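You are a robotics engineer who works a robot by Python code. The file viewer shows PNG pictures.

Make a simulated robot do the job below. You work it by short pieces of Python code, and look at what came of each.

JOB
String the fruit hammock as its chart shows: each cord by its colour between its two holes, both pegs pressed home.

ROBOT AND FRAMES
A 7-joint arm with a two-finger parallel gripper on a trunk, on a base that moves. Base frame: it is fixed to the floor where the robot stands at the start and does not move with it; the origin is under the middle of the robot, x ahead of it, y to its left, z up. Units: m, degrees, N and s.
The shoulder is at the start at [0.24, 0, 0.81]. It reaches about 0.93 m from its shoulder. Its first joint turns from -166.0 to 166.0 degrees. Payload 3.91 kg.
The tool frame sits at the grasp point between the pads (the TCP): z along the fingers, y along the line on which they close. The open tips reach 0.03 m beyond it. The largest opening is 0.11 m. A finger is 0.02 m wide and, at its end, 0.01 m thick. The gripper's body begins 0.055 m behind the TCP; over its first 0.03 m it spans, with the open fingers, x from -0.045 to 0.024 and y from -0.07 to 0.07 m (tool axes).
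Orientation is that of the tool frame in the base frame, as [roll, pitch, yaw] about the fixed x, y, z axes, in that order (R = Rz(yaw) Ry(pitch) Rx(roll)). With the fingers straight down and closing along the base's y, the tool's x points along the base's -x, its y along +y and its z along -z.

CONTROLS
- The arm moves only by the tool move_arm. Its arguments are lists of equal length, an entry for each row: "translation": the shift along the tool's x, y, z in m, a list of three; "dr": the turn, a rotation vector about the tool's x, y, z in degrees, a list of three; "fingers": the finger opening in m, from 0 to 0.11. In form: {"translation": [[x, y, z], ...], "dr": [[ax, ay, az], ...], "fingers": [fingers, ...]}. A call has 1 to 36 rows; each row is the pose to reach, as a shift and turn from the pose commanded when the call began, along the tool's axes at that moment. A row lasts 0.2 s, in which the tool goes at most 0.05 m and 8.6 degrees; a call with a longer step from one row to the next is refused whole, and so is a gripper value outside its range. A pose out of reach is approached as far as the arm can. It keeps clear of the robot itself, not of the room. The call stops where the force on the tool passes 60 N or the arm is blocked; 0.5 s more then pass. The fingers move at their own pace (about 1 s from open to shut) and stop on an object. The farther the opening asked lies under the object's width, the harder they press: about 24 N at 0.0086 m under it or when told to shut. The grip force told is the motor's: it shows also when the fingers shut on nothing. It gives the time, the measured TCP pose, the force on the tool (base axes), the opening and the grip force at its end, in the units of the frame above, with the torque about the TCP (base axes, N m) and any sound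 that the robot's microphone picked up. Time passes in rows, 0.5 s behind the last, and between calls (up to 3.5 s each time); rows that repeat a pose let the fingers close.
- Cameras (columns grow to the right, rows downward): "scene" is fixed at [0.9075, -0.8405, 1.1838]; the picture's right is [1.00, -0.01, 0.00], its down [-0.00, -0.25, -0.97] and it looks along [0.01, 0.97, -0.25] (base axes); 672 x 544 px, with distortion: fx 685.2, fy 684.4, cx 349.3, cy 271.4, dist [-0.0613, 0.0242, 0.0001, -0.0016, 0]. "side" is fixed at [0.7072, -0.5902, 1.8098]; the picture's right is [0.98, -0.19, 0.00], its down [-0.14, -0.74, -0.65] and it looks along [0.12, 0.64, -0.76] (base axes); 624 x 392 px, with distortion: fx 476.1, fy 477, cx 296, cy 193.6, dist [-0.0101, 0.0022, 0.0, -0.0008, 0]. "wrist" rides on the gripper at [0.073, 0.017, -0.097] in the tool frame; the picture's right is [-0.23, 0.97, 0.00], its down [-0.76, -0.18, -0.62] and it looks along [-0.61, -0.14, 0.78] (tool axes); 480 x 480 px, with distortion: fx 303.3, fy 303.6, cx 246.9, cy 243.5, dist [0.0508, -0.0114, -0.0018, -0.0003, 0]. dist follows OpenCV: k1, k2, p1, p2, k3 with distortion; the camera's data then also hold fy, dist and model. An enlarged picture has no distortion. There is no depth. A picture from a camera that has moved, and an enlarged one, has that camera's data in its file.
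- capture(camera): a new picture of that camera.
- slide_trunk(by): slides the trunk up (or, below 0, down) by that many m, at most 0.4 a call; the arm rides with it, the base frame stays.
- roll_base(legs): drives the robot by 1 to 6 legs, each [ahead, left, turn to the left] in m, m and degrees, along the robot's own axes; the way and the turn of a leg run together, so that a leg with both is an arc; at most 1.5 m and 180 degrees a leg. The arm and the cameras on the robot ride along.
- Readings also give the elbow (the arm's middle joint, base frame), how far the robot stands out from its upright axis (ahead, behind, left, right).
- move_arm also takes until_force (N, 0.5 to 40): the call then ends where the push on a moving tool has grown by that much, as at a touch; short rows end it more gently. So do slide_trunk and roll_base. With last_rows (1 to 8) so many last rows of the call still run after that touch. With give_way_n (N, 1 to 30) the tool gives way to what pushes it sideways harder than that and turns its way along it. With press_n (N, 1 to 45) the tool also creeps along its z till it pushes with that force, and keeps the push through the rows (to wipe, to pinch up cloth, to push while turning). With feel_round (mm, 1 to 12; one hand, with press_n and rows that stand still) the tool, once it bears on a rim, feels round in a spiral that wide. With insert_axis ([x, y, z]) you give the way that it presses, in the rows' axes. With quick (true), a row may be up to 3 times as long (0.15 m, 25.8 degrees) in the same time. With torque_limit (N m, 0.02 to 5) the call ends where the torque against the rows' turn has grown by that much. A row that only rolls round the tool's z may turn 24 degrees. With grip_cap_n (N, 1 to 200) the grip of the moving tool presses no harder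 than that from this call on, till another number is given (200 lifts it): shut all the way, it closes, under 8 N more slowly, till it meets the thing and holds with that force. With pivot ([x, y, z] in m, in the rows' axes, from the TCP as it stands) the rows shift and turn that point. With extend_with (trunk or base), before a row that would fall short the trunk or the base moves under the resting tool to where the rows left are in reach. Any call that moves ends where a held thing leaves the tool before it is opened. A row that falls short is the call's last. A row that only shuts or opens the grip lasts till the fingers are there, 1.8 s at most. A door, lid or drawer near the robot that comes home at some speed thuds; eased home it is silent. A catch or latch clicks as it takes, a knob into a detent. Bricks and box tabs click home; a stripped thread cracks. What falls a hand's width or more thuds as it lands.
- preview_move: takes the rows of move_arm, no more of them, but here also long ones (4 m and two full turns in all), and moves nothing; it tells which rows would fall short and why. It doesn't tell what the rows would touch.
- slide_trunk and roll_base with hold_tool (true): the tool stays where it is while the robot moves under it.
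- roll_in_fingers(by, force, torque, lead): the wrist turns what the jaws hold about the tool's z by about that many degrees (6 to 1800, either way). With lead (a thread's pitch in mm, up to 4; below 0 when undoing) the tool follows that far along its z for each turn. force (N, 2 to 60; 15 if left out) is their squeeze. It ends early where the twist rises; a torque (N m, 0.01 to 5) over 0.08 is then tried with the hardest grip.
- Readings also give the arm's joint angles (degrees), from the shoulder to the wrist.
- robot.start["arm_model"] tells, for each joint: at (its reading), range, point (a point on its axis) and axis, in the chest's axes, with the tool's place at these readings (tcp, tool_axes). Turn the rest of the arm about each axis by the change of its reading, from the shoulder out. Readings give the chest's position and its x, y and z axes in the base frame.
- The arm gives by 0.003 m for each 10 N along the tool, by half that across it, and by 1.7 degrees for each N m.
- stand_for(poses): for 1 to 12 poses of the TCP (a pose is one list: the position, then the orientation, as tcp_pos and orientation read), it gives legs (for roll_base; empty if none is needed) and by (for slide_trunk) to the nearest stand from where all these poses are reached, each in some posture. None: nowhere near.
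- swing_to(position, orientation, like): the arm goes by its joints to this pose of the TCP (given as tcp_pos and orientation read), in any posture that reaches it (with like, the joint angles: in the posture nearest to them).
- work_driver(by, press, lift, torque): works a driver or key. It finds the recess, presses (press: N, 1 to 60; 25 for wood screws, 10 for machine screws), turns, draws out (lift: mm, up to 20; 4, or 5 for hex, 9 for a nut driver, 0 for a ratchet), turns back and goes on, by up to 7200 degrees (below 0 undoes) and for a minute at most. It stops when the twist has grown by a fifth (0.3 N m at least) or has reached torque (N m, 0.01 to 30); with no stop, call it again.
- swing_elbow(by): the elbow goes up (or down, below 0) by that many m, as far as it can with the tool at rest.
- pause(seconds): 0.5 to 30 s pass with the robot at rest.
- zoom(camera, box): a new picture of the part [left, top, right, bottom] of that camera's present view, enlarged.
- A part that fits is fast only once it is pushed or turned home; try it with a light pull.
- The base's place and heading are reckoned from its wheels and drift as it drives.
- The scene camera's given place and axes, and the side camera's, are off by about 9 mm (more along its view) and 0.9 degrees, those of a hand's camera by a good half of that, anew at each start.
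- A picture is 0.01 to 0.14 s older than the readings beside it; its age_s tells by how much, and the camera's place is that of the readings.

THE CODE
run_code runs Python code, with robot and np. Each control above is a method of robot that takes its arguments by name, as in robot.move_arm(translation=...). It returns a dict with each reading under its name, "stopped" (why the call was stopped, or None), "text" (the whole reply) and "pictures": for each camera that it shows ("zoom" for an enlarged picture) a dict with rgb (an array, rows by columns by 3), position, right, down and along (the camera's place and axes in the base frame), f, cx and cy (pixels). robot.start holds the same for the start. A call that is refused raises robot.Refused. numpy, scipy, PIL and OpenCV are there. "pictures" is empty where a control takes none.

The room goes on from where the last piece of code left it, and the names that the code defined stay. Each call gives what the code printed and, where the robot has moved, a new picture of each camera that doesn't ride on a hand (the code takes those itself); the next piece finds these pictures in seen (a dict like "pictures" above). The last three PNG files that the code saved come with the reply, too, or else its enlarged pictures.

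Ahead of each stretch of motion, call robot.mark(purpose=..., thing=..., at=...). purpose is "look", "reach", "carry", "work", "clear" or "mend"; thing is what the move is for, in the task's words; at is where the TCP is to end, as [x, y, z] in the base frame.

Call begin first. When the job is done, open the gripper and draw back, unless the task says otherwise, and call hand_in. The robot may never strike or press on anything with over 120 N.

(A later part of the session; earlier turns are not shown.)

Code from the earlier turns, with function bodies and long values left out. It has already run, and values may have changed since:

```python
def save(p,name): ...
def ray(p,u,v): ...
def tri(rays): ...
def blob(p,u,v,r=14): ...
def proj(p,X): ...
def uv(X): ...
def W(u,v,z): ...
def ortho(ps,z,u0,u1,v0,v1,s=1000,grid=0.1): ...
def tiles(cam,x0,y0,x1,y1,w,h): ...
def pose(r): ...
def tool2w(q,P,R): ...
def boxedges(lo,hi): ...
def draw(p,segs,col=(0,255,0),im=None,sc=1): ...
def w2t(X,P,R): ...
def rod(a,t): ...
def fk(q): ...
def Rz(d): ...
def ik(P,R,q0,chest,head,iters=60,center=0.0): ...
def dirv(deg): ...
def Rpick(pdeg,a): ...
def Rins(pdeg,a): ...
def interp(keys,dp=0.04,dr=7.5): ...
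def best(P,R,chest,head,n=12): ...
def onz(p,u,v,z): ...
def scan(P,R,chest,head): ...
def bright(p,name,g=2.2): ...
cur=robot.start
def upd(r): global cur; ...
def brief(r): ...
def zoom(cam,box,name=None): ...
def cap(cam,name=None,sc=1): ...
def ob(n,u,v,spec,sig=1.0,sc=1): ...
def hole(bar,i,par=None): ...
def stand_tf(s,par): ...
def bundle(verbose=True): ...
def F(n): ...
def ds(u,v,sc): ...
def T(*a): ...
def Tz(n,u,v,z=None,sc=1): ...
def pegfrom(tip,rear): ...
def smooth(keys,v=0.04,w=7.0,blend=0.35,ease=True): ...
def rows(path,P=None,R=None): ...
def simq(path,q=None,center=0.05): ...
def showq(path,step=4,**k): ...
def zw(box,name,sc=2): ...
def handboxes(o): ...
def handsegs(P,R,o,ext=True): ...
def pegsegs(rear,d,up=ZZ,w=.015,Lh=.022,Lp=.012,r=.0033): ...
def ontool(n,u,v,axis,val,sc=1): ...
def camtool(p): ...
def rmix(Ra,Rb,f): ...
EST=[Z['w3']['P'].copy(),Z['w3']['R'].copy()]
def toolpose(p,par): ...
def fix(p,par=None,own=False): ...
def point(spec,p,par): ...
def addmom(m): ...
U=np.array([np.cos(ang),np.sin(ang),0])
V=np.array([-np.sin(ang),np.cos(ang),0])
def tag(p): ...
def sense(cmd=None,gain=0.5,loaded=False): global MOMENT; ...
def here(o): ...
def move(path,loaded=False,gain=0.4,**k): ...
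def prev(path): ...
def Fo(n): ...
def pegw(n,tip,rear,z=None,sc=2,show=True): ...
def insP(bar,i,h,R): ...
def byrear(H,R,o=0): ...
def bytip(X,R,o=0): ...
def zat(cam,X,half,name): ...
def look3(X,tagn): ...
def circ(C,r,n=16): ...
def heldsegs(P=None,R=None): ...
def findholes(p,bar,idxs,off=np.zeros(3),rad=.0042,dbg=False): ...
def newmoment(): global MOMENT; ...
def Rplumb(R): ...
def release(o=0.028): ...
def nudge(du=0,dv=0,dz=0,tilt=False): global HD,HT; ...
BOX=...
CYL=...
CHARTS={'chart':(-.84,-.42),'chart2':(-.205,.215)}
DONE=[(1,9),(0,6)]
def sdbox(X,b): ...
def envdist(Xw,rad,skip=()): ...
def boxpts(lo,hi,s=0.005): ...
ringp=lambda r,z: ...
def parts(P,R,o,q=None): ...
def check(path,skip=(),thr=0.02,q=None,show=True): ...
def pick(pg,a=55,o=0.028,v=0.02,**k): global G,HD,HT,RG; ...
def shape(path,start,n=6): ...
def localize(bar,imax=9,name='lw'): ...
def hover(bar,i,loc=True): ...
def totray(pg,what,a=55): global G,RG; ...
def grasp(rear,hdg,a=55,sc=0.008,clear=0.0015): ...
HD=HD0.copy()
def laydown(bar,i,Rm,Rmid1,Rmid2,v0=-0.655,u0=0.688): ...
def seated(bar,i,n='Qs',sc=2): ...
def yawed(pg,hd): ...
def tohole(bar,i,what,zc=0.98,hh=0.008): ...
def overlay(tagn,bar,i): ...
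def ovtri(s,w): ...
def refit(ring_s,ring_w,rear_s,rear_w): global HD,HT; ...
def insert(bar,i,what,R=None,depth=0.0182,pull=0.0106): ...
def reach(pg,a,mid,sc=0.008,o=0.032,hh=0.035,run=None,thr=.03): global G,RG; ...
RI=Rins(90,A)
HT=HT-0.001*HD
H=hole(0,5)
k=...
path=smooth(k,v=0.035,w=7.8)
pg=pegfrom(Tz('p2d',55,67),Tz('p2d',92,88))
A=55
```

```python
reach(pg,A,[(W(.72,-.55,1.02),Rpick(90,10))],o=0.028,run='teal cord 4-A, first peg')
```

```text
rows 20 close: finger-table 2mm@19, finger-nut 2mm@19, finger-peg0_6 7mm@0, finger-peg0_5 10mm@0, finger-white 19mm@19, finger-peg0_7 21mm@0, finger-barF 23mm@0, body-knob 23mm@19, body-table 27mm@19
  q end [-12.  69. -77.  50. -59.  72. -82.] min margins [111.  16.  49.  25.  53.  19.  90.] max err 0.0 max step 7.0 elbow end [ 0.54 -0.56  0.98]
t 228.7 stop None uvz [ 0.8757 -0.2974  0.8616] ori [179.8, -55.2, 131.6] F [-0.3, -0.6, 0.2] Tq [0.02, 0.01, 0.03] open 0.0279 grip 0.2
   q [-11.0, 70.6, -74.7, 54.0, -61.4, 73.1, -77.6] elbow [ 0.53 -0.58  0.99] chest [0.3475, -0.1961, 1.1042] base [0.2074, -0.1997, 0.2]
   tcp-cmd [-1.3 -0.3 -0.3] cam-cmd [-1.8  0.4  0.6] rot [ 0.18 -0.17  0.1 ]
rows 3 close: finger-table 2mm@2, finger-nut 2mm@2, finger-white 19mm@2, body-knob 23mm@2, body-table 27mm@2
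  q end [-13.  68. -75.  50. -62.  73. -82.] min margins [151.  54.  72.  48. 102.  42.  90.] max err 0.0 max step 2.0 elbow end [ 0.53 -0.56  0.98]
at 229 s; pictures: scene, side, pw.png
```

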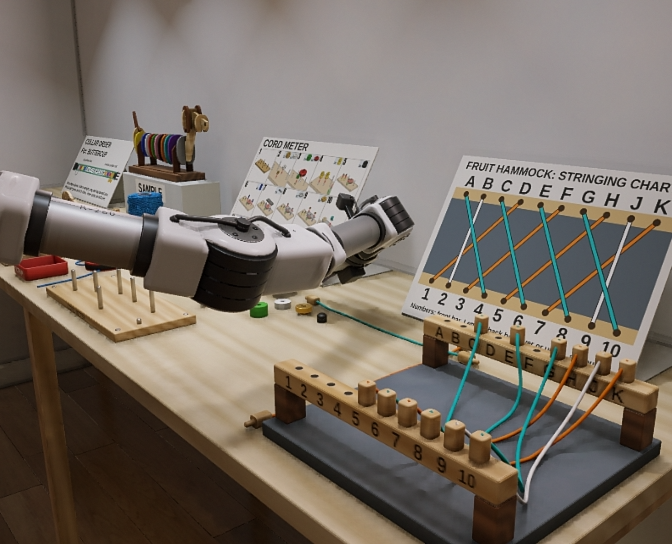

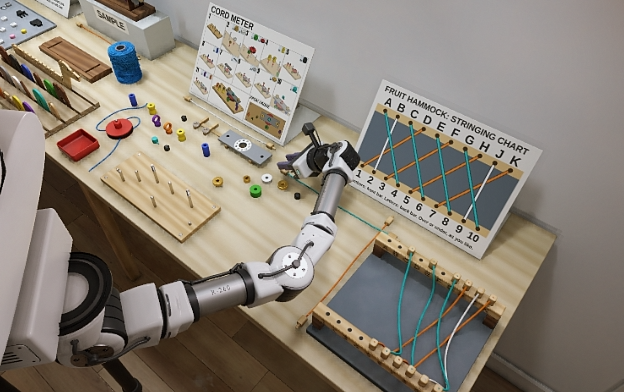

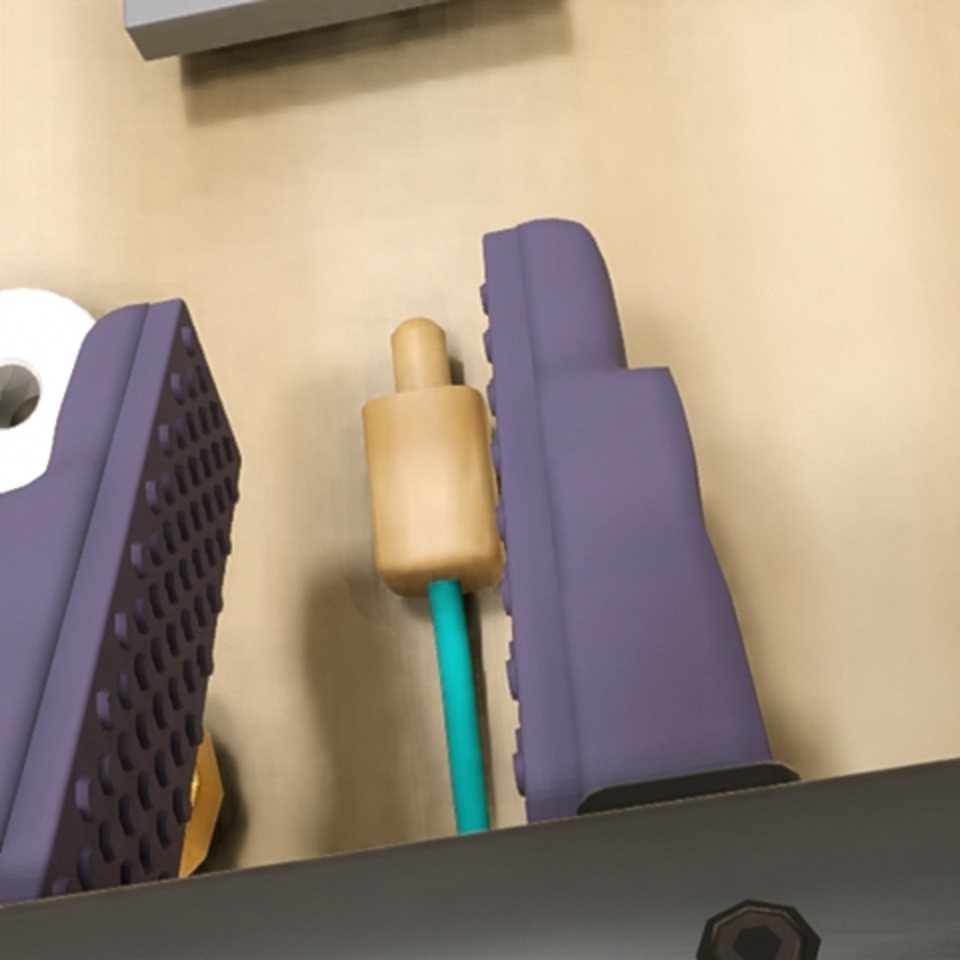

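```python
pg=pegw('pw',(417,319),(444,582))
pick(pg,a=A,o=0.021,v=0.009);RI=Rins(90,A)
assert 0.0125<cur['opening']<0.0155
Rm=Rpick(60,45)
k=[here(0),(EST[0]+[0,0,.07]-.005*V,EST[1],0),byrear(W(.872,-.37,1.02),Rpick(82,52)),byrear(W(.865,-.48,1.115),Rpick(72,48)),byrear(W(.86,-.53,1.145),Rpick(65,45))]
k2=[k[-1],byrear(W(.855,-.53,1.20),Rm)];k3=[k2[-1],byrear(W(.76,-.45,1.205),Rm),byrear(W(.695,-.41,1.185),Rm)]
path=shape(smooth(k,v=0.045,ease=False)+smooth(k2,v=0.014,ease=False)+smooth(k3,v=0.035,ease=False),k[0])
check(path);prev(path)
```

```text
peg [ 0.8764 -0.2861  0.8076] [8.95225e+01 3.46000e-02]
t 230.9 stop None uvz [ 0.8763 -0.2962  0.8272] ori [179.8, -55.1, 129.5] F [0.6, 0.2, 1.1] Tq [0.0, -0.02, 0.01] open 0.014 grip 23.8
   q [-11.0, 67.8, -75.6, 53.1, -62.6, 70.1, -78.7] elbow [ 0.53 -0.57  0.98] chest [0.3475, -0.1961, 1.1041] base [0.2074, -0.1997, 0.2]
   >> mean force: [-0.06, -0.17, 0.02]
   tcp-cmd [-0.   0.7  0.2] cam-cmd [0.8 1.6 0.4] rot [ 0.09 -0.13  0.01]
HT [0.0101 0.0003 0.0483]
rows 25 close: finger-table 9mm@0, finger-nut 11mm@0
  q end [ 26.  97. -56. 108. -63.  75. -10.] min margins [138.  23.  71.  39. 101.  30.  94.] max err 0.0 max step 8.0 elbow end [ 0.39 -0.75  1.16]
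25 every row is in reach
at 231 s; pictures: scene, side, hw.png
```

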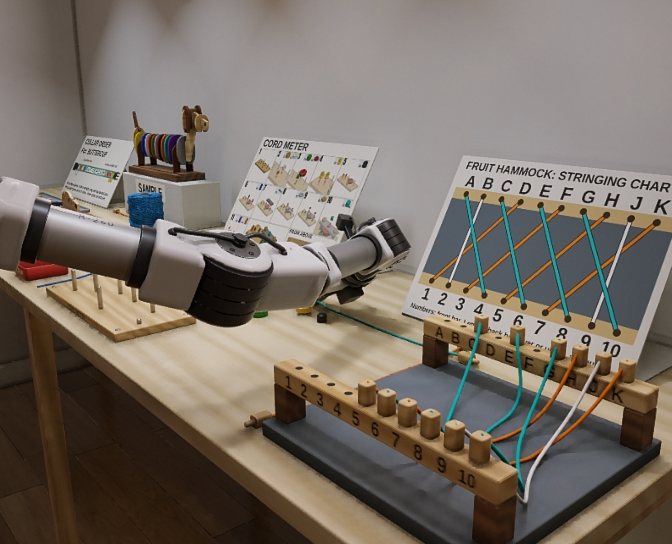

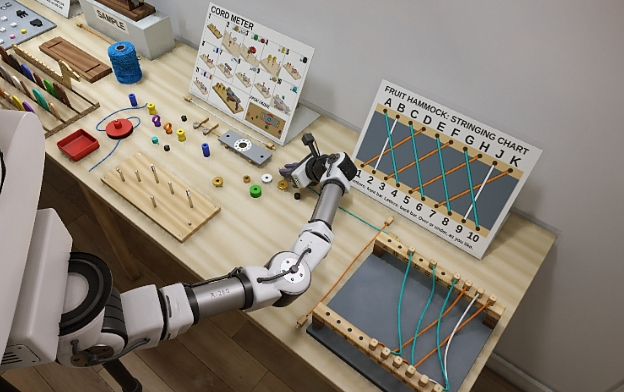

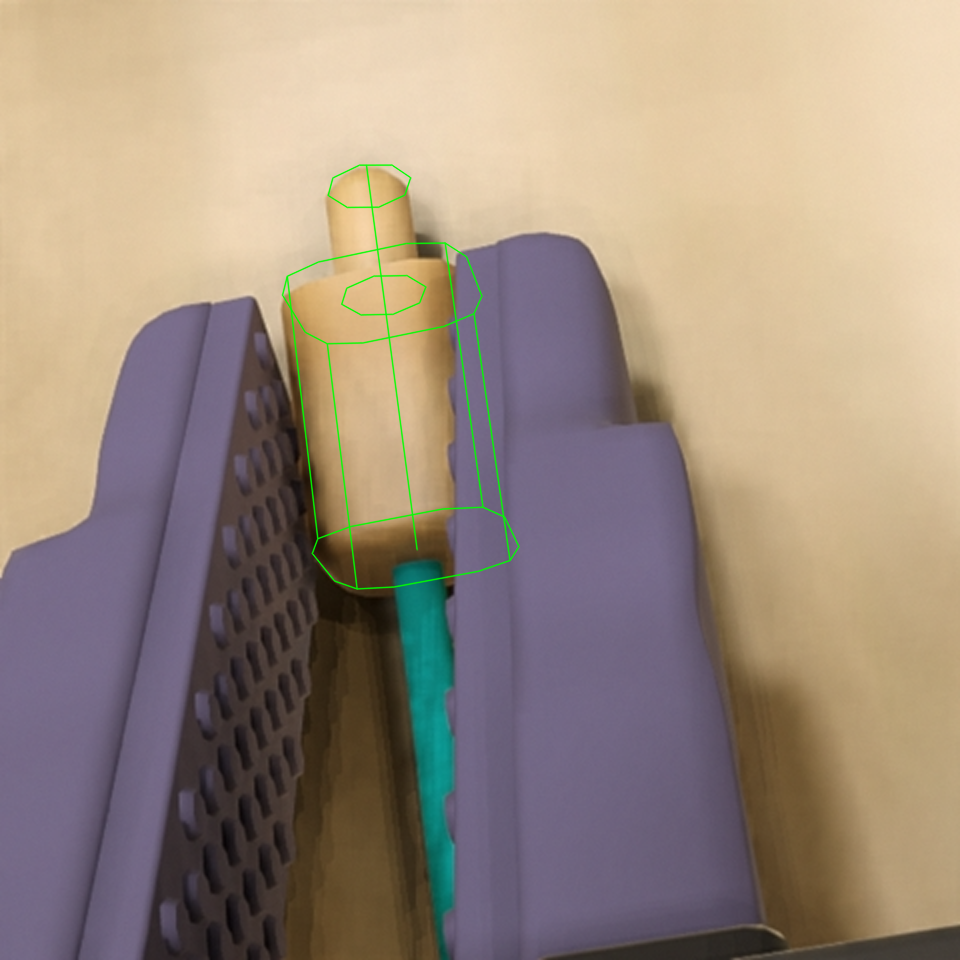

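```python
HT=HT-0.001*HD
k=[here(0),(EST[0]+[0,0,.07]-.005*V,EST[1],0),byrear(W(.872,-.38,1.02),Rpick(82,52)),byrear(W(.868,-.50,1.11),Rpick(72,48)),byrear(W(.866,-.585,1.14),Rpick(65,45))]
k2=[k[-1],byrear(W(.862,-.58,1.205),Rm)];k3=[k2[-1],byrear(W(.78,-.48,1.21),Rm),byrear(W(.695,-.41,1.187),Rm)]
path=shape(smooth(k,v=0.045,ease=False)+smooth(k2,v=0.017,ease=False)+smooth(k3,v=0.035,ease=False),k[0])
check(path);prev(path)
robot.mark(purpose='carry',thing='teal cord 4-A, peg for A',at=bytip(hole(1,0)-[0,0,.012],RI)[0].round(3).tolist())
move(path)
```

```text
rows 27 close: finger-table 9mm@0, finger-nut 11mm@0
  q end [ 27.  97. -57. 107. -63.  75. -11.] min margins [137.  22.  71.  40. 101.  26.  94.] max err 0.0 max step 8.0 elbow end [ 0.39 -0.75  1.17]
27 every row is in reach
t 236.8 stop None uvz [ 0.6918 -0.4147  1.2081] ori [-180.0, -44.7, 99.5] F [-0.1, -0.6, -0.1] Tq [-0.04, 0.0, -0.02] open 0.014 grip 23.8
   q [29.0, 102.2, -59.9, 107.2, -57.7, 70.3, -12.9] elbow [ 0.37 -0.75  1.2 ] chest [0.3475, -0.1961, 1.1041] base [0.2074, -0.1997, 0.2]
   tcp-cmd [0.4 1.  0.2] cam-cmd [ 1.8 -0.3  1.5] rot [-0.29  0.13 -0.31]
at 237 s; pictures: scene, side
```

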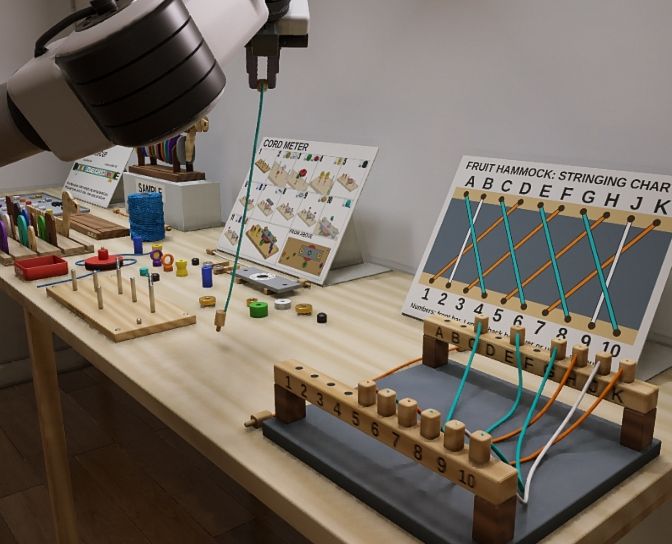

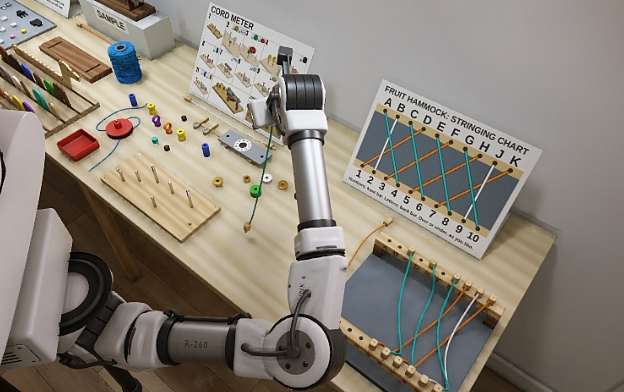

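```python
def laytable(bar,i,Rm,Rmid1,Rmid2,v0,u0,du=0.0,via=None):
    H=hole(bar,i);h=uv(H)
    k=[here(0),byrear(W(u0,v0-.005,1.167),Rm),byrear(W(u0+.55*du,v0-.135,1.142),Rmid1),byrear(W(u0+du,v0-.235,1.077),Rmid2)]
    k.append(byrear(via if via is not None else W((u0+du)*.6+h[0]*.4,h[1]-.005,1.0),rmix(Rmid2,RI,.8)))
    return k+[bytip(H+[0,0,.04],RI),bytip(H+[0,0,.008],RI)]
path=smooth(laytable(1,0,Rm,Rpick(70,28),Rpick(80,5),-0.41,0.695),v=0.028)
check(path)
move(path)
hover(1,0)
```

```text
rows 20 close: 
  q end [   7.  103. -106.   81. -104.   96.  -58.] min margins [132.  14.  41.  38.  60.  16. 113.] max err 0.0 max step 5.0 elbow end [ 0.48 -0.67  1.18]
t 244.8 stop None uvz [ 0.8059 -0.6375  0.9381] ori [-179.7, 34.8, 130.0] F [1.1, -0.7, -0.4] Tq [0.01, 0.0, 0.01] open 0.014 grip 24.0
   q [7.1, 102.8, -104.8, 80.9, -104.1, 96.6, -57.8] elbow [ 0.49 -0.67  1.17] chest [0.3475, -0.1961, 1.1041] base [0.2074, -0.1997, 0.2]
   tcp-cmd [-0.1  1.9  0.4] cam-cmd [1.2 2.9 0.8] rot [0.29 0.22 0.04]
   holes [0] shift mm [-0.04  0.02 -0.02] res [-0. -0. -0. -0. -0.]
tip-hole mm [0.13 1.07 8.17] axis [-0.002  0.002 -1.   ]
at 245 s; pictures: scene, side, Qd.png, ov.png
```

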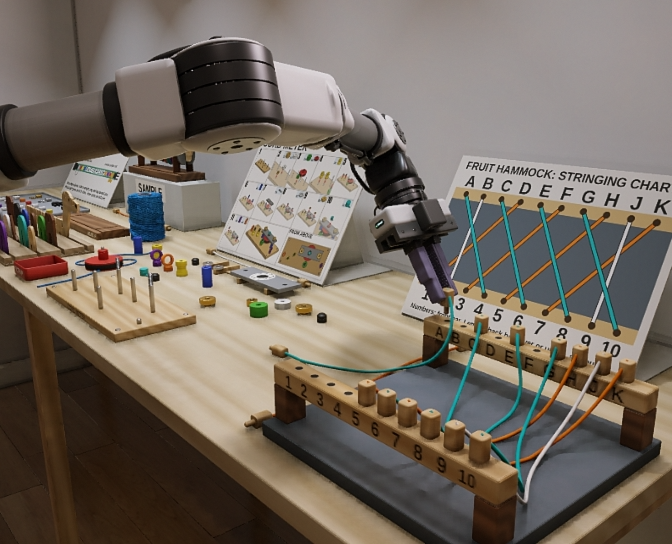

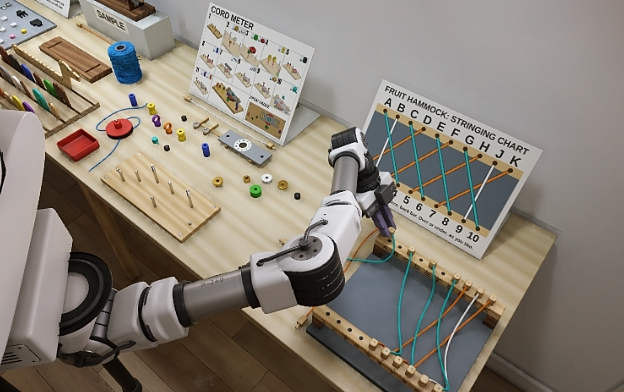

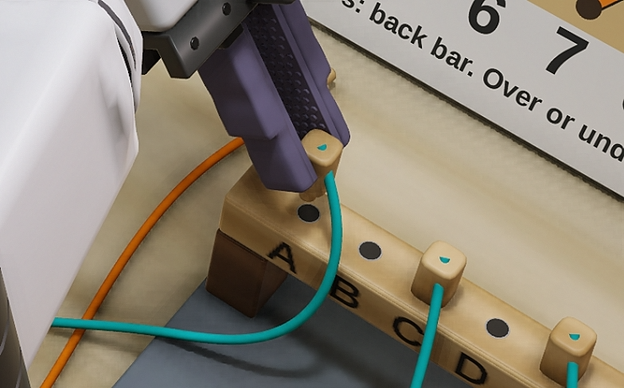

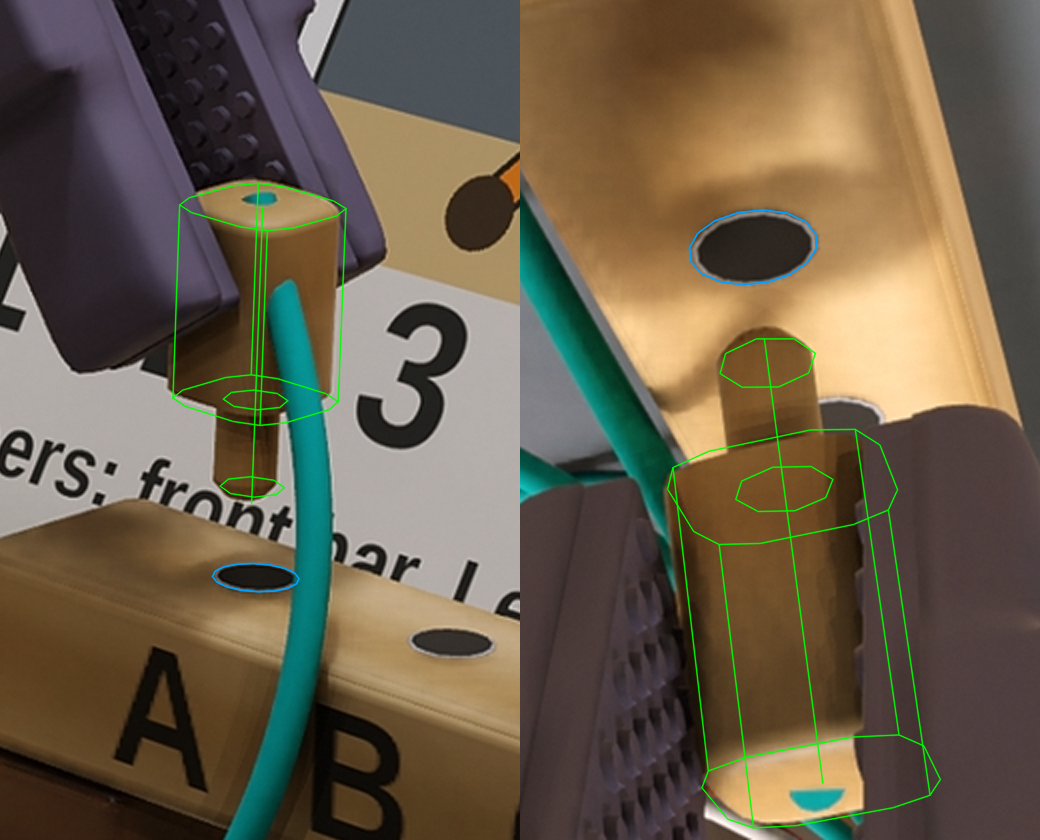

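```python
nudge(-0.1,0.75,0.6)
r=insert(1,0,'teal cord 4-A, peg into A')
a=zoom('scene',[240,320,340,390],'fs')
```

```text
rows 1 close: finger-barB 0mm@0, finger-postB 16mm@0
  q end [   7.  101. -106.   81. -106.   95.  -57.] min margins [157.  23.  41.  66.  58.  20. 115.] max err 0.0 max step 0 elbow end [ 0.49 -0.67  1.16]
t 247.3 stop None uvz [ 0.8061 -0.6396  0.9175] ori [-179.8, 35.0, 129.8] F [-2.9, -0.7, -2.4] Tq [0.0, 0.06, -0.03] open 0.014 grip 24.3
   q [6.9, 101.3, -106.3, 80.8, -105.3, 95.1, -56.8] elbow [ 0.49 -0.67  1.16] chest [0.3476, -0.1961, 1.104] base [0.2074, -0.1997, 0.2]
    heard snap
   >> mean force: [-2.94, -1.41, -2.96] | heard: snap
   tcp-cmd [ 0.   0.5 -1. ] cam-cmd [ 0.5  1.  -1.1] rot [ 0.13  0.13 -0.08]
tip-hole mm [  0.13   0.87 -11.71] F [-3.2  0.8 -3. ]
at 247 s; pictures: scene, side, Qs.png, fs.png
```

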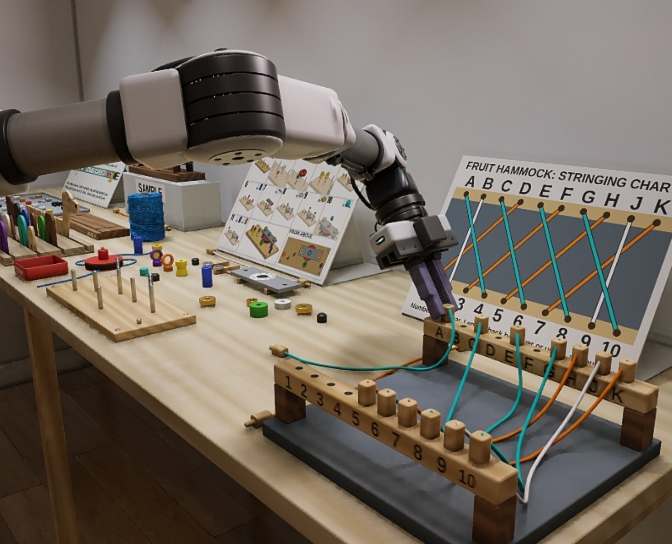

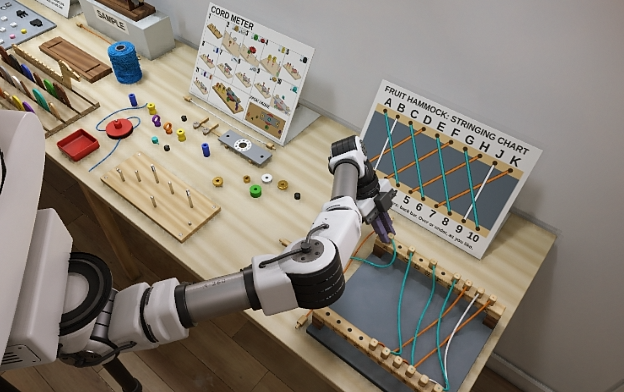

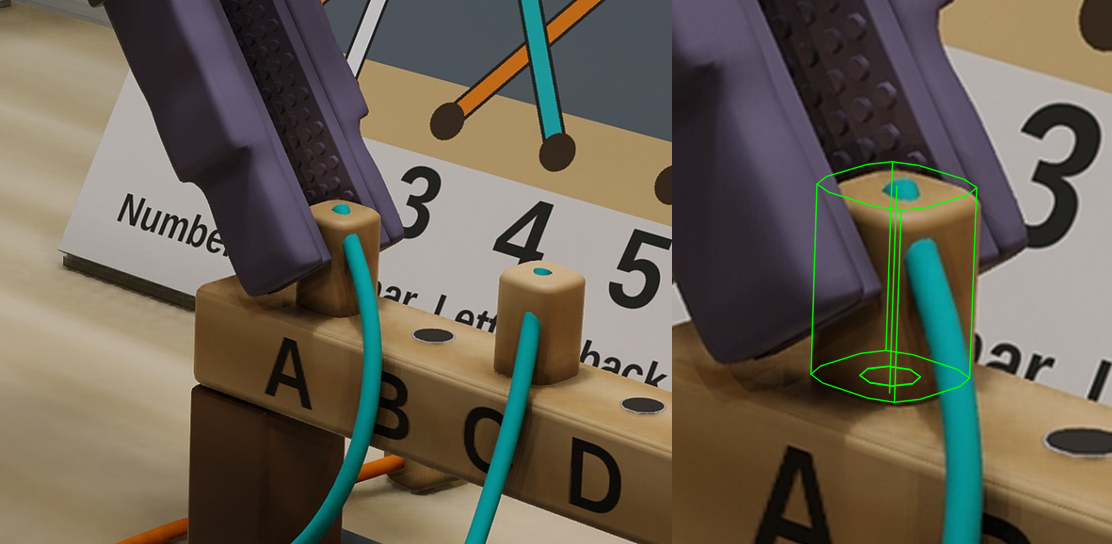

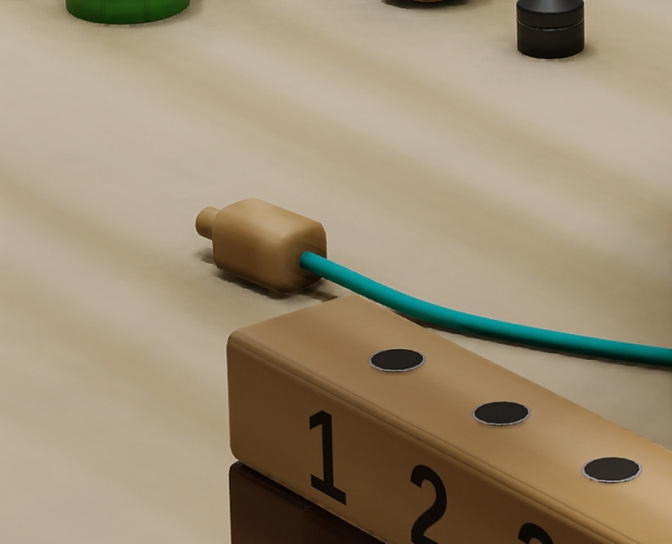

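```python
pg=pegfrom(Tz('fs',199,219),Tz('fs',305,260));print(uv(pg[0]),pg[1:])
reach(pg,A,[(W(.74,-.53,1.0),Rpick(92,8))],run='teal cord 4-A, second peg')
```

```text
[ 0.68983474 -0.45218283  0.80752143] (np.float64(96.26392457411796), np.float64(0.035541064700165215))
rows 17 close: finger-table 2mm@16, finger-peg1_1 7mm@0, finger-barB 23mm@0, body-table 27mm@16
  q end [ 30.  67. -91.  92. -59.  77. -81.] min margins [134.  18.  42.  50.  60.  17.  91.] max err 0.0 max step 5.0 elbow end [ 0.36 -0.74  0.96]
t 252.4 stop None uvz [ 0.6904 -0.4623  0.8626] ori [-179.9, -55.1, 136.1] F [0.5, -0.3, 0.2] Tq [-0.01, -0.03, -0.02] open 0.0319 grip 0.1
   q [30.2, 63.8, -83.7, 94.4, -62.8, 82.3, -75.1] elbow [ 0.36 -0.73  0.95] chest [0.3475, -0.1962, 1.1042] base [0.2074, -0.1997, 0.2]
   tcp-cmd [-0.6  0.7  0.7] cam-cmd [-0.6  0.5  1.1] rot [0.08 0.04 0.13]
rows 3 close: finger-table 2mm@2, fore-barF 24mm@2, body-table 27mm@2
  q end [ 30.  63. -88.  92. -63.  80. -79.] min margins [134.  60.  59.  53. 101.  34.  93.] max err 0.0 max step 2.0 elbow end [ 0.36 -0.73  0.94]
at 252 s; pictures: scene, side, pw.png
```

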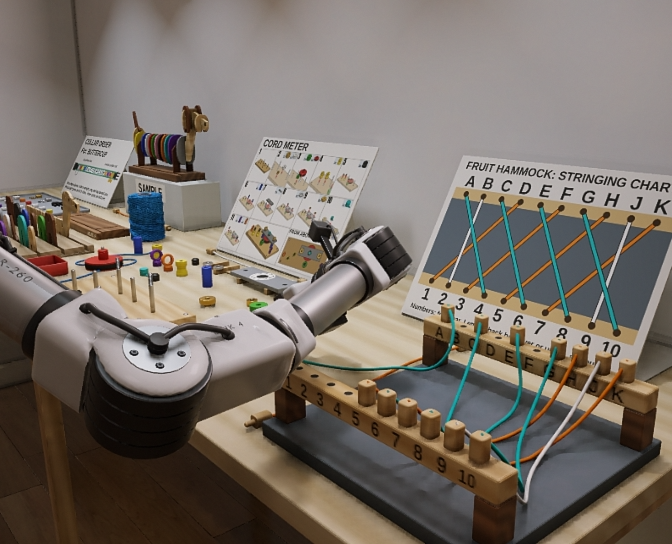

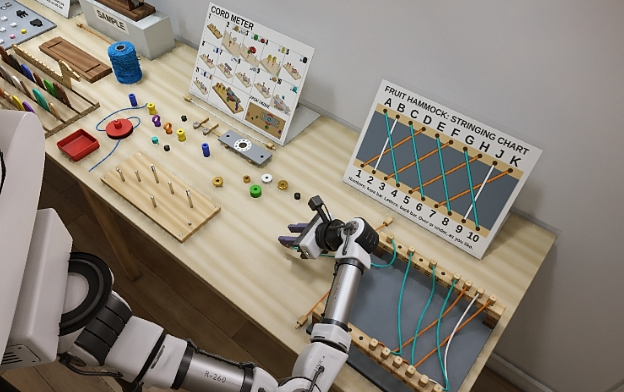

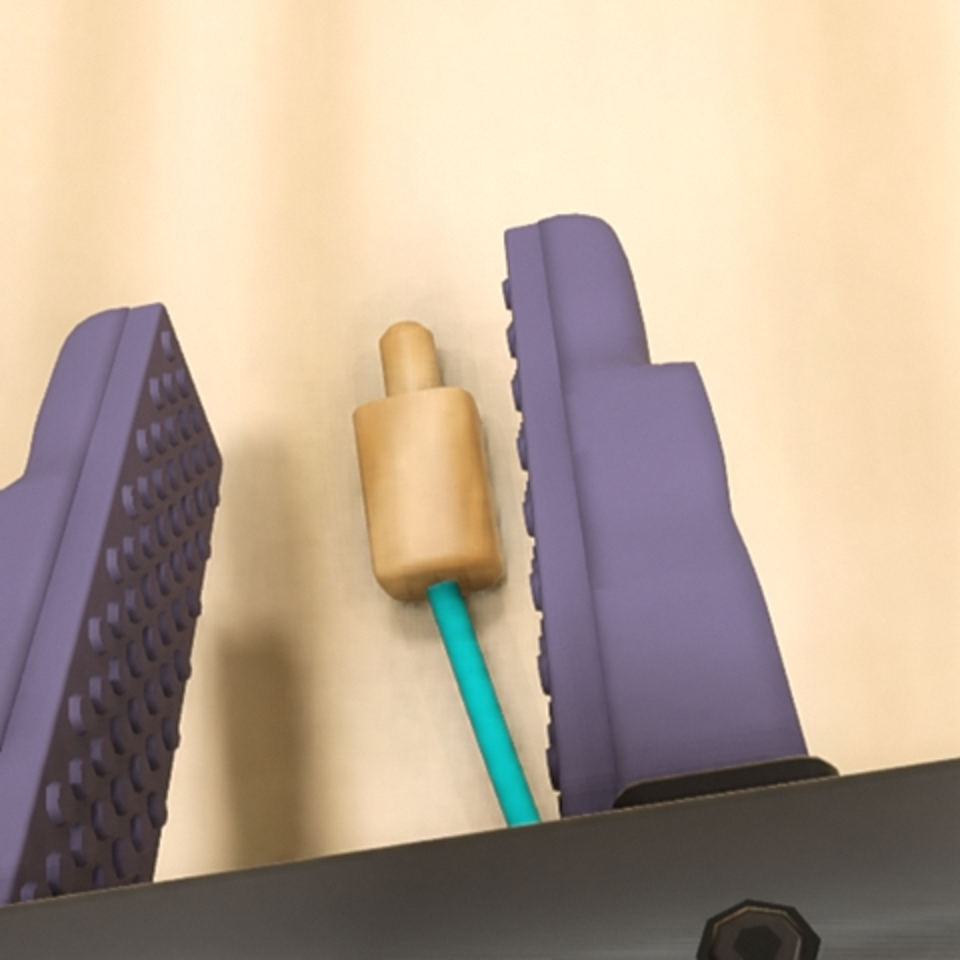

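```python
pg=pegw('pw',(405,322),(443,583))
pick(pg,a=A);RI=Rins(90,A)
assert 0.0125<cur['opening']<0.0155
HT=HT-0.0006*HD
H=hole(0,3)
k=[here(0),(EST[0]+[0,0,.09]-.01*V,Rpick(95,48),0),byrear(W(.665,-.62,.98),Rpick(92,12)),byrear(W(.63,-.735,.985),Rpick(90,-20)),bytip(H+[0,0,.05]+.004*U,RI),bytip(H+[0,0,.008],RI)]
path=smooth(k,v=0.035,w=7.8);check(path)
robot.mark(purpose='carry',thing='teal cord 4-A, peg for 4',at=bytip(H-[0,0,.012],RI)[0].round(3).tolist())
move(path);hover(0,3)
```

```text
peg [ 0.6899 -0.4515  0.8076] [9.6585e+01 3.4700e-02]
t 254.1 stop None uvz [ 0.6905 -0.4622  0.8275] ori [-180.0, -55.1, 136.1] F [0.4, 0.3, -0.7] Tq [-0.01, 0.03, 0.01] open 0.0137 grip 23.9
   q [30.1, 61.5, -86.0, 92.0, -64.8, 81.6, -78.4] elbow [ 0.36 -0.72  0.93] chest [0.3475, -0.1961, 1.1041] base [0.2074, -0.1997, 0.2]
   >> mean force: [-0.04, 0.11, 0.05]
   tcp-cmd [-0.7  0.1  0.5] cam-cmd [ 0.5 -2.  -0.9] rot [ 0.07  0.02 -0.24]
HT [0.0101 0.0003 0.0483]
rows 16 close: finger-peg0_5 18mm@15, finger-table 18mm@0
  q end [  48.  107.  -99.  127. -109.   95.  -51.] min margins [115.  14.  48.  20.  55.  19.  95.] max err 0.0 max step 7.0 elbow end [ 0.27 -0.78  1.2 ]
t 257.7 stop None uvz [ 0.5667 -0.7222  0.9386] ori [179.8, 35.1, 129.8] F [0.1, -0.2, -0.3] Tq [0.0, 0.0, -0.01] open 0.0136 grip 24.5
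   q [48.5, 104.8, -97.2, 126.8, -109.9, 97.2, -51.6] elbow [ 0.26 -0.79  1.19] chest [0.3475, -0.1962, 1.1047] base [0.2074, -0.1997, 0.2]
   tcp-cmd [0.5 0.8 0.5] cam-cmd [0.4 1.8 0.1] rot [-0.04 -0.12  0.17]
   holes [1, 2, 3] shift mm [ 1.21 -0.24  0.53] res [-0.3  0.1  0.1 -0.1  0.5 -0.   0.7  0.4  0.4]
tip-hole mm [1.45 0.26 8.66] axis [ 0.001 -0.    -1.   ]
at 258 s; pictures: scene, side, hw.png, Qd.png, ov.png
```

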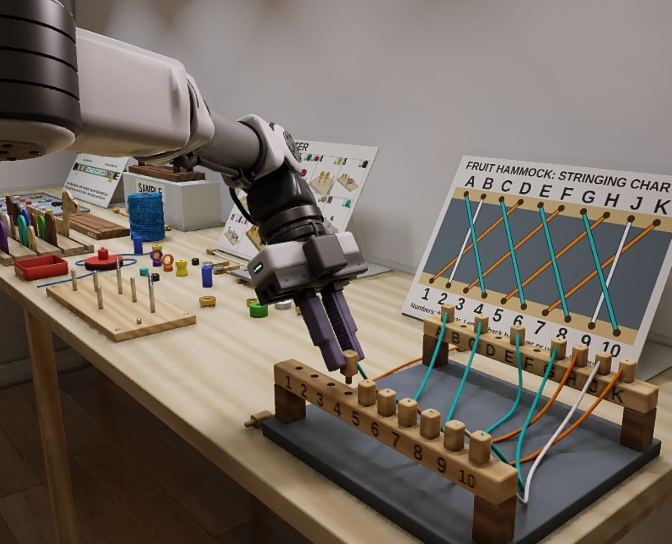

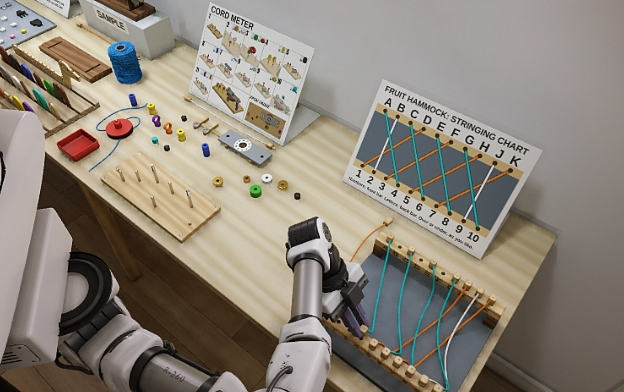

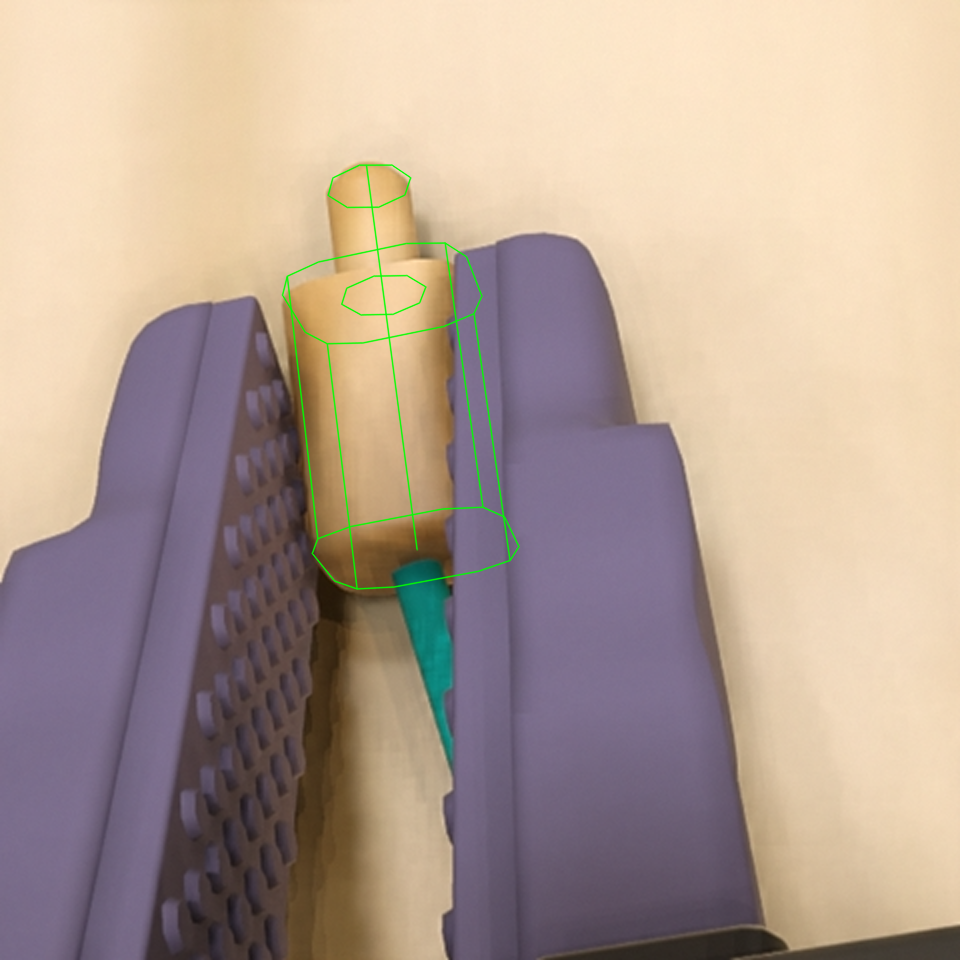

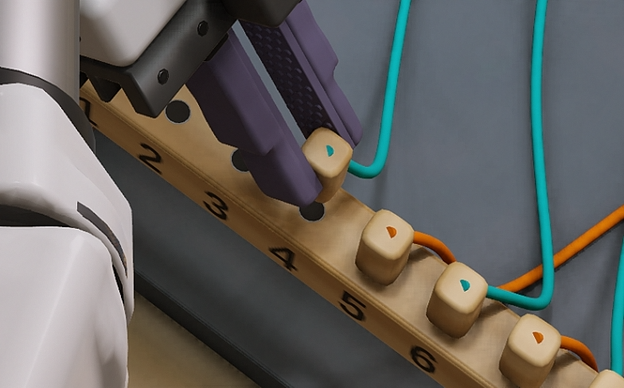

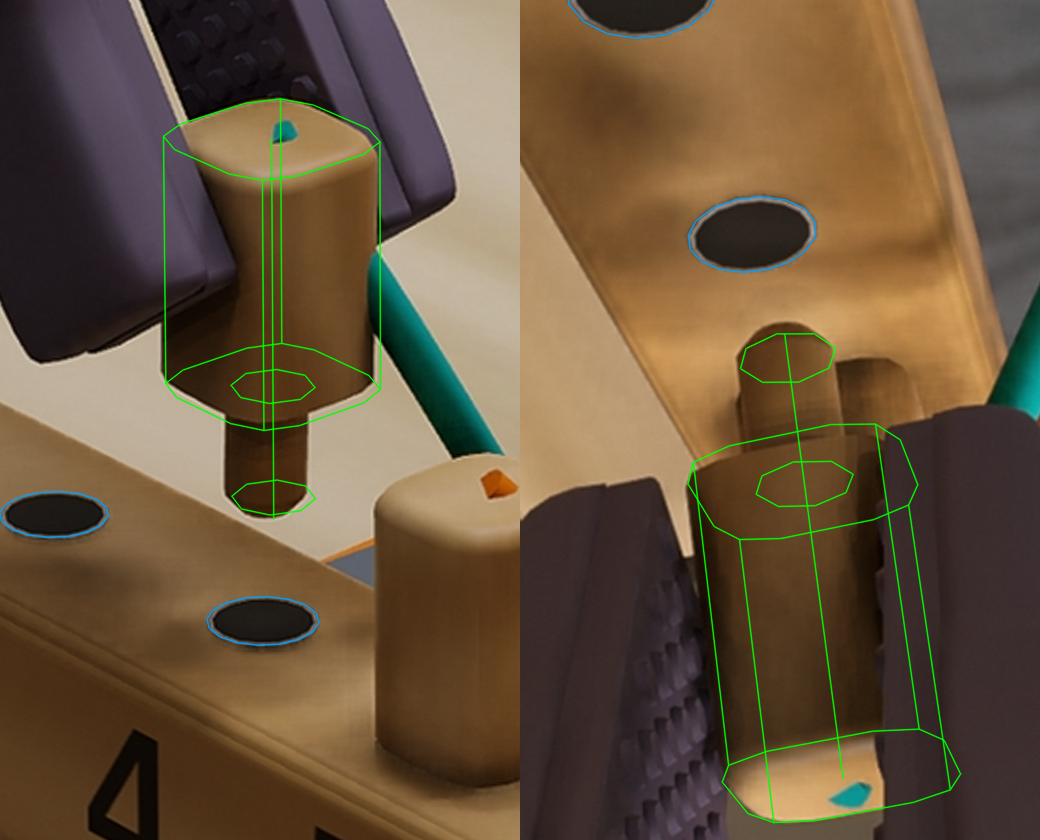

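```python
nudge(0,0.9,0.1)
r=insert(0,3,'teal cord 4-A, peg into 4')
zoom('side',[300,170,440,260],'o3')
```

```text
rows 1 close: finger-barF 1mm@0, finger-peg0_5 14mm@0
  q end [  48.  104. -101.  126. -112.   95.  -50.] min margins [116.  20.  46.  21.  52.  20. 122.] max err 0.0 max step 0 elbow end [ 0.27 -0.79  1.19]
t 260.4 stop None uvz [ 0.5658 -0.7246  0.9165] ori [-180.0, 34.8, 129.9] F [-1.5, 0.5, -5.1] Tq [0.04, 0.06, 0.01] open 0.0136 grip 23.7
   q [48.2, 103.3, -99.5, 126.8, -112.2, 96.4, -50.9] elbow [ 0.27 -0.79  1.18] chest [0.3494, -0.1958, 1.1019] base [0.2074, -0.1997, 0.2]
    heard snap
   >> mean force: [0.16, -0.4, -5.25] | heard: snap
   tcp-cmd [-0.4 -0.6 -2.9] cam-cmd [-0.2  0.1 -2.2] rot [0.18 0.02 0.14]
tip-hole mm [ -0.23  -0.14 -13.24] F [-0.1 -0.4 -5.2]
at 260 s; pictures: scene, side, Qs.png, o3.png
```

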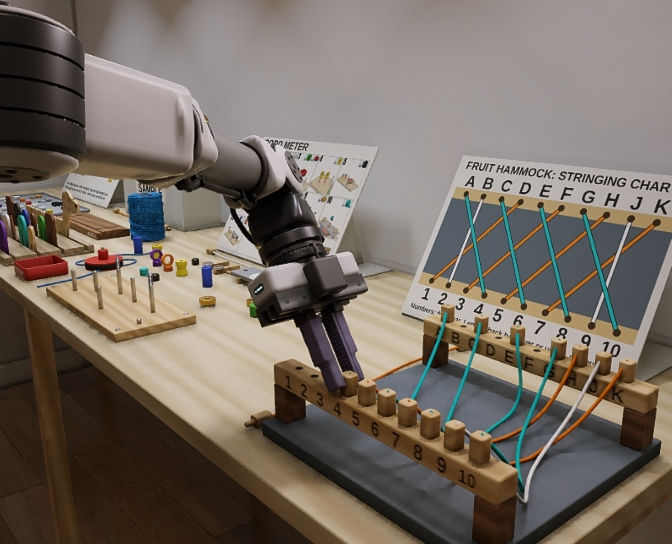

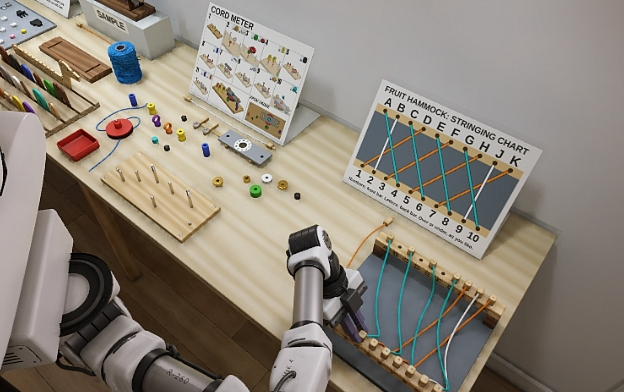

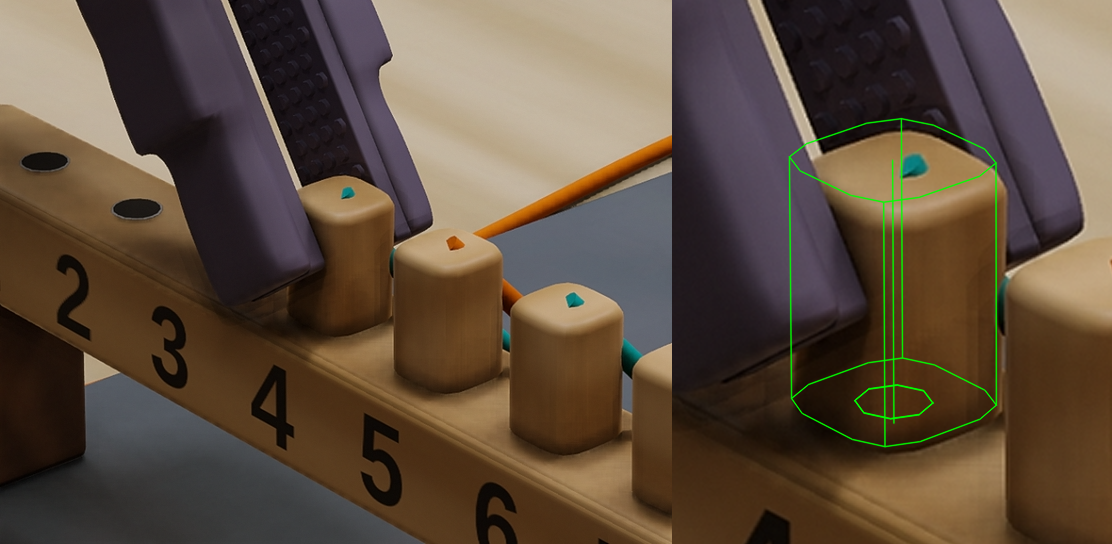

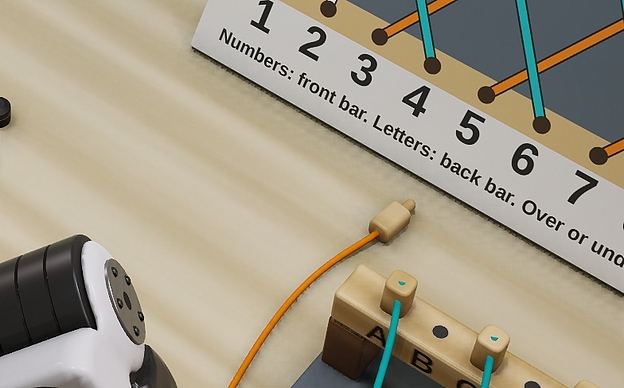

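```python
print(BOX); print(CYL); print(CHARTS); print(DONE)
zoom('side',[365,200,410,240],'o3b')
```

```text
{'table': (0.485, 1.14, -0.96, 2, 0.76, 0.8), 'tray': (np.float64(0.5335708024031109), np.float64(0.8392184395797965), -0.945, -0.627, 0.8, 0.818), 'barF': (np.float64(0.552570802403111), np.float64(0.580570802403111), -0.942, -0.629, 0.862, 0.886), 'barB': (np.float64(0.7922184395797964), np.float64(0.8202184395797965), -0.942, -0.629, 0.862, 0.886), 'postF': (np.float64(0.554570802403111), np.float64(0.578570802403111), -0.655, -0.63, 0.8, 0.87), 'postB': (np.float64(0.7942184395797964), np.float64(0.8182184395797965), -0.655, -0.63, 0.8, 0.87), 'postF2': (np.float64(0.554570802403111), np.float64(0.578570802403111), -0.942, -0.917, 0.8, 0.87), 'postB2': (np.float64(0.7942184395797964), np.float64(0.8182184395797965), -0.942, -0.917, 0.8, 0.87), 'board': (0.52, 0.662, -0.236, 0.115, 0.8, 0.817), 'plate': (0.845, 0.902, -0.207, -0.035, 0.8, 0.82), 'rack': (0.84, 0.902, -0.04, 0.075, 0.8, 0.817), 'ped': (0.998, 1.12, 0.468, 0.86, 0.8, 0.93), 'dog': (1.02, 1.11, 0.52, 0.86, 0.93, 1.2), 'wood': (0.775, 0.872, 0.525, 0.865, 0.8, 0.825), 'dograck': (0.52, 0.74, 0.38, 0.9, 0.8, 0.9), 'chart3': (0.975, 1.1, 0.96, 1.3, 0.8, 1.0), 'mat': (0.6, 0.92, 0.94, 1.4, 0.8, 0.825)}
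{'pinA': (0.615, -0.172, 0.0035, 0.885), 'pinB': (0.615, -0.094, 0.0035, 0.861), 'pinE': (0.615, -0.033, 0.0035, 0.885), 'pinF': (0.585, 0.012, 0.0035, 0.86), 'pinC': (0.555, -0.094, 0.0035, 0.86), 'nut2': (0.726, -0.157, 0.016, 0.816), 'blue': (0.788, -0.044, 0.009, 0.841), 'green': (0.764, -0.265, 0.015, 0.822), 'white': (0.821, -0.254, 0.015, 0.812), 'small': (0.785, -0.21, 0.01, 0.812), 'nut': (0.8326, -0.3055, 0.016, 0.815), 'knob': (0.827, -0.362, 0.0075, 0.816), 'spool': (0.884, 0.449, 0.042, 0.921), 'cap1': (0.857, 0.122, 0.008, 0.818), 'cap2': (0.722, 0.058, 0.008, 0.818), 'cap3': (np.float64(0.7271774857659584), np.float64(0.11931951303465224), 0.0088, 0.815), 'y1': (0.783, 0.056, 0.011, 0.838), 'or': (0.778, 0.11, 0.012, 0.842), 'pu': (0.778, 0.165, 0.012, 0.842), 'y2': (0.806, 0.225, 0.011, 0.838), 'bl2': (0.8, 0.305, 0.009, 0.841)}
{'chart': (-0.84, -0.42), 'chart2': (-0.205, 0.215)}
[(1, 9), (0, 6), (1, 8), (0, 8), (1, 7), (0, 4), (1, 6), (0, 9), (0, 7), (1, 4), (1, 2), (0, 5), (1, 0), (0, 3)]
at 260 s; pictures: o3b.png
```

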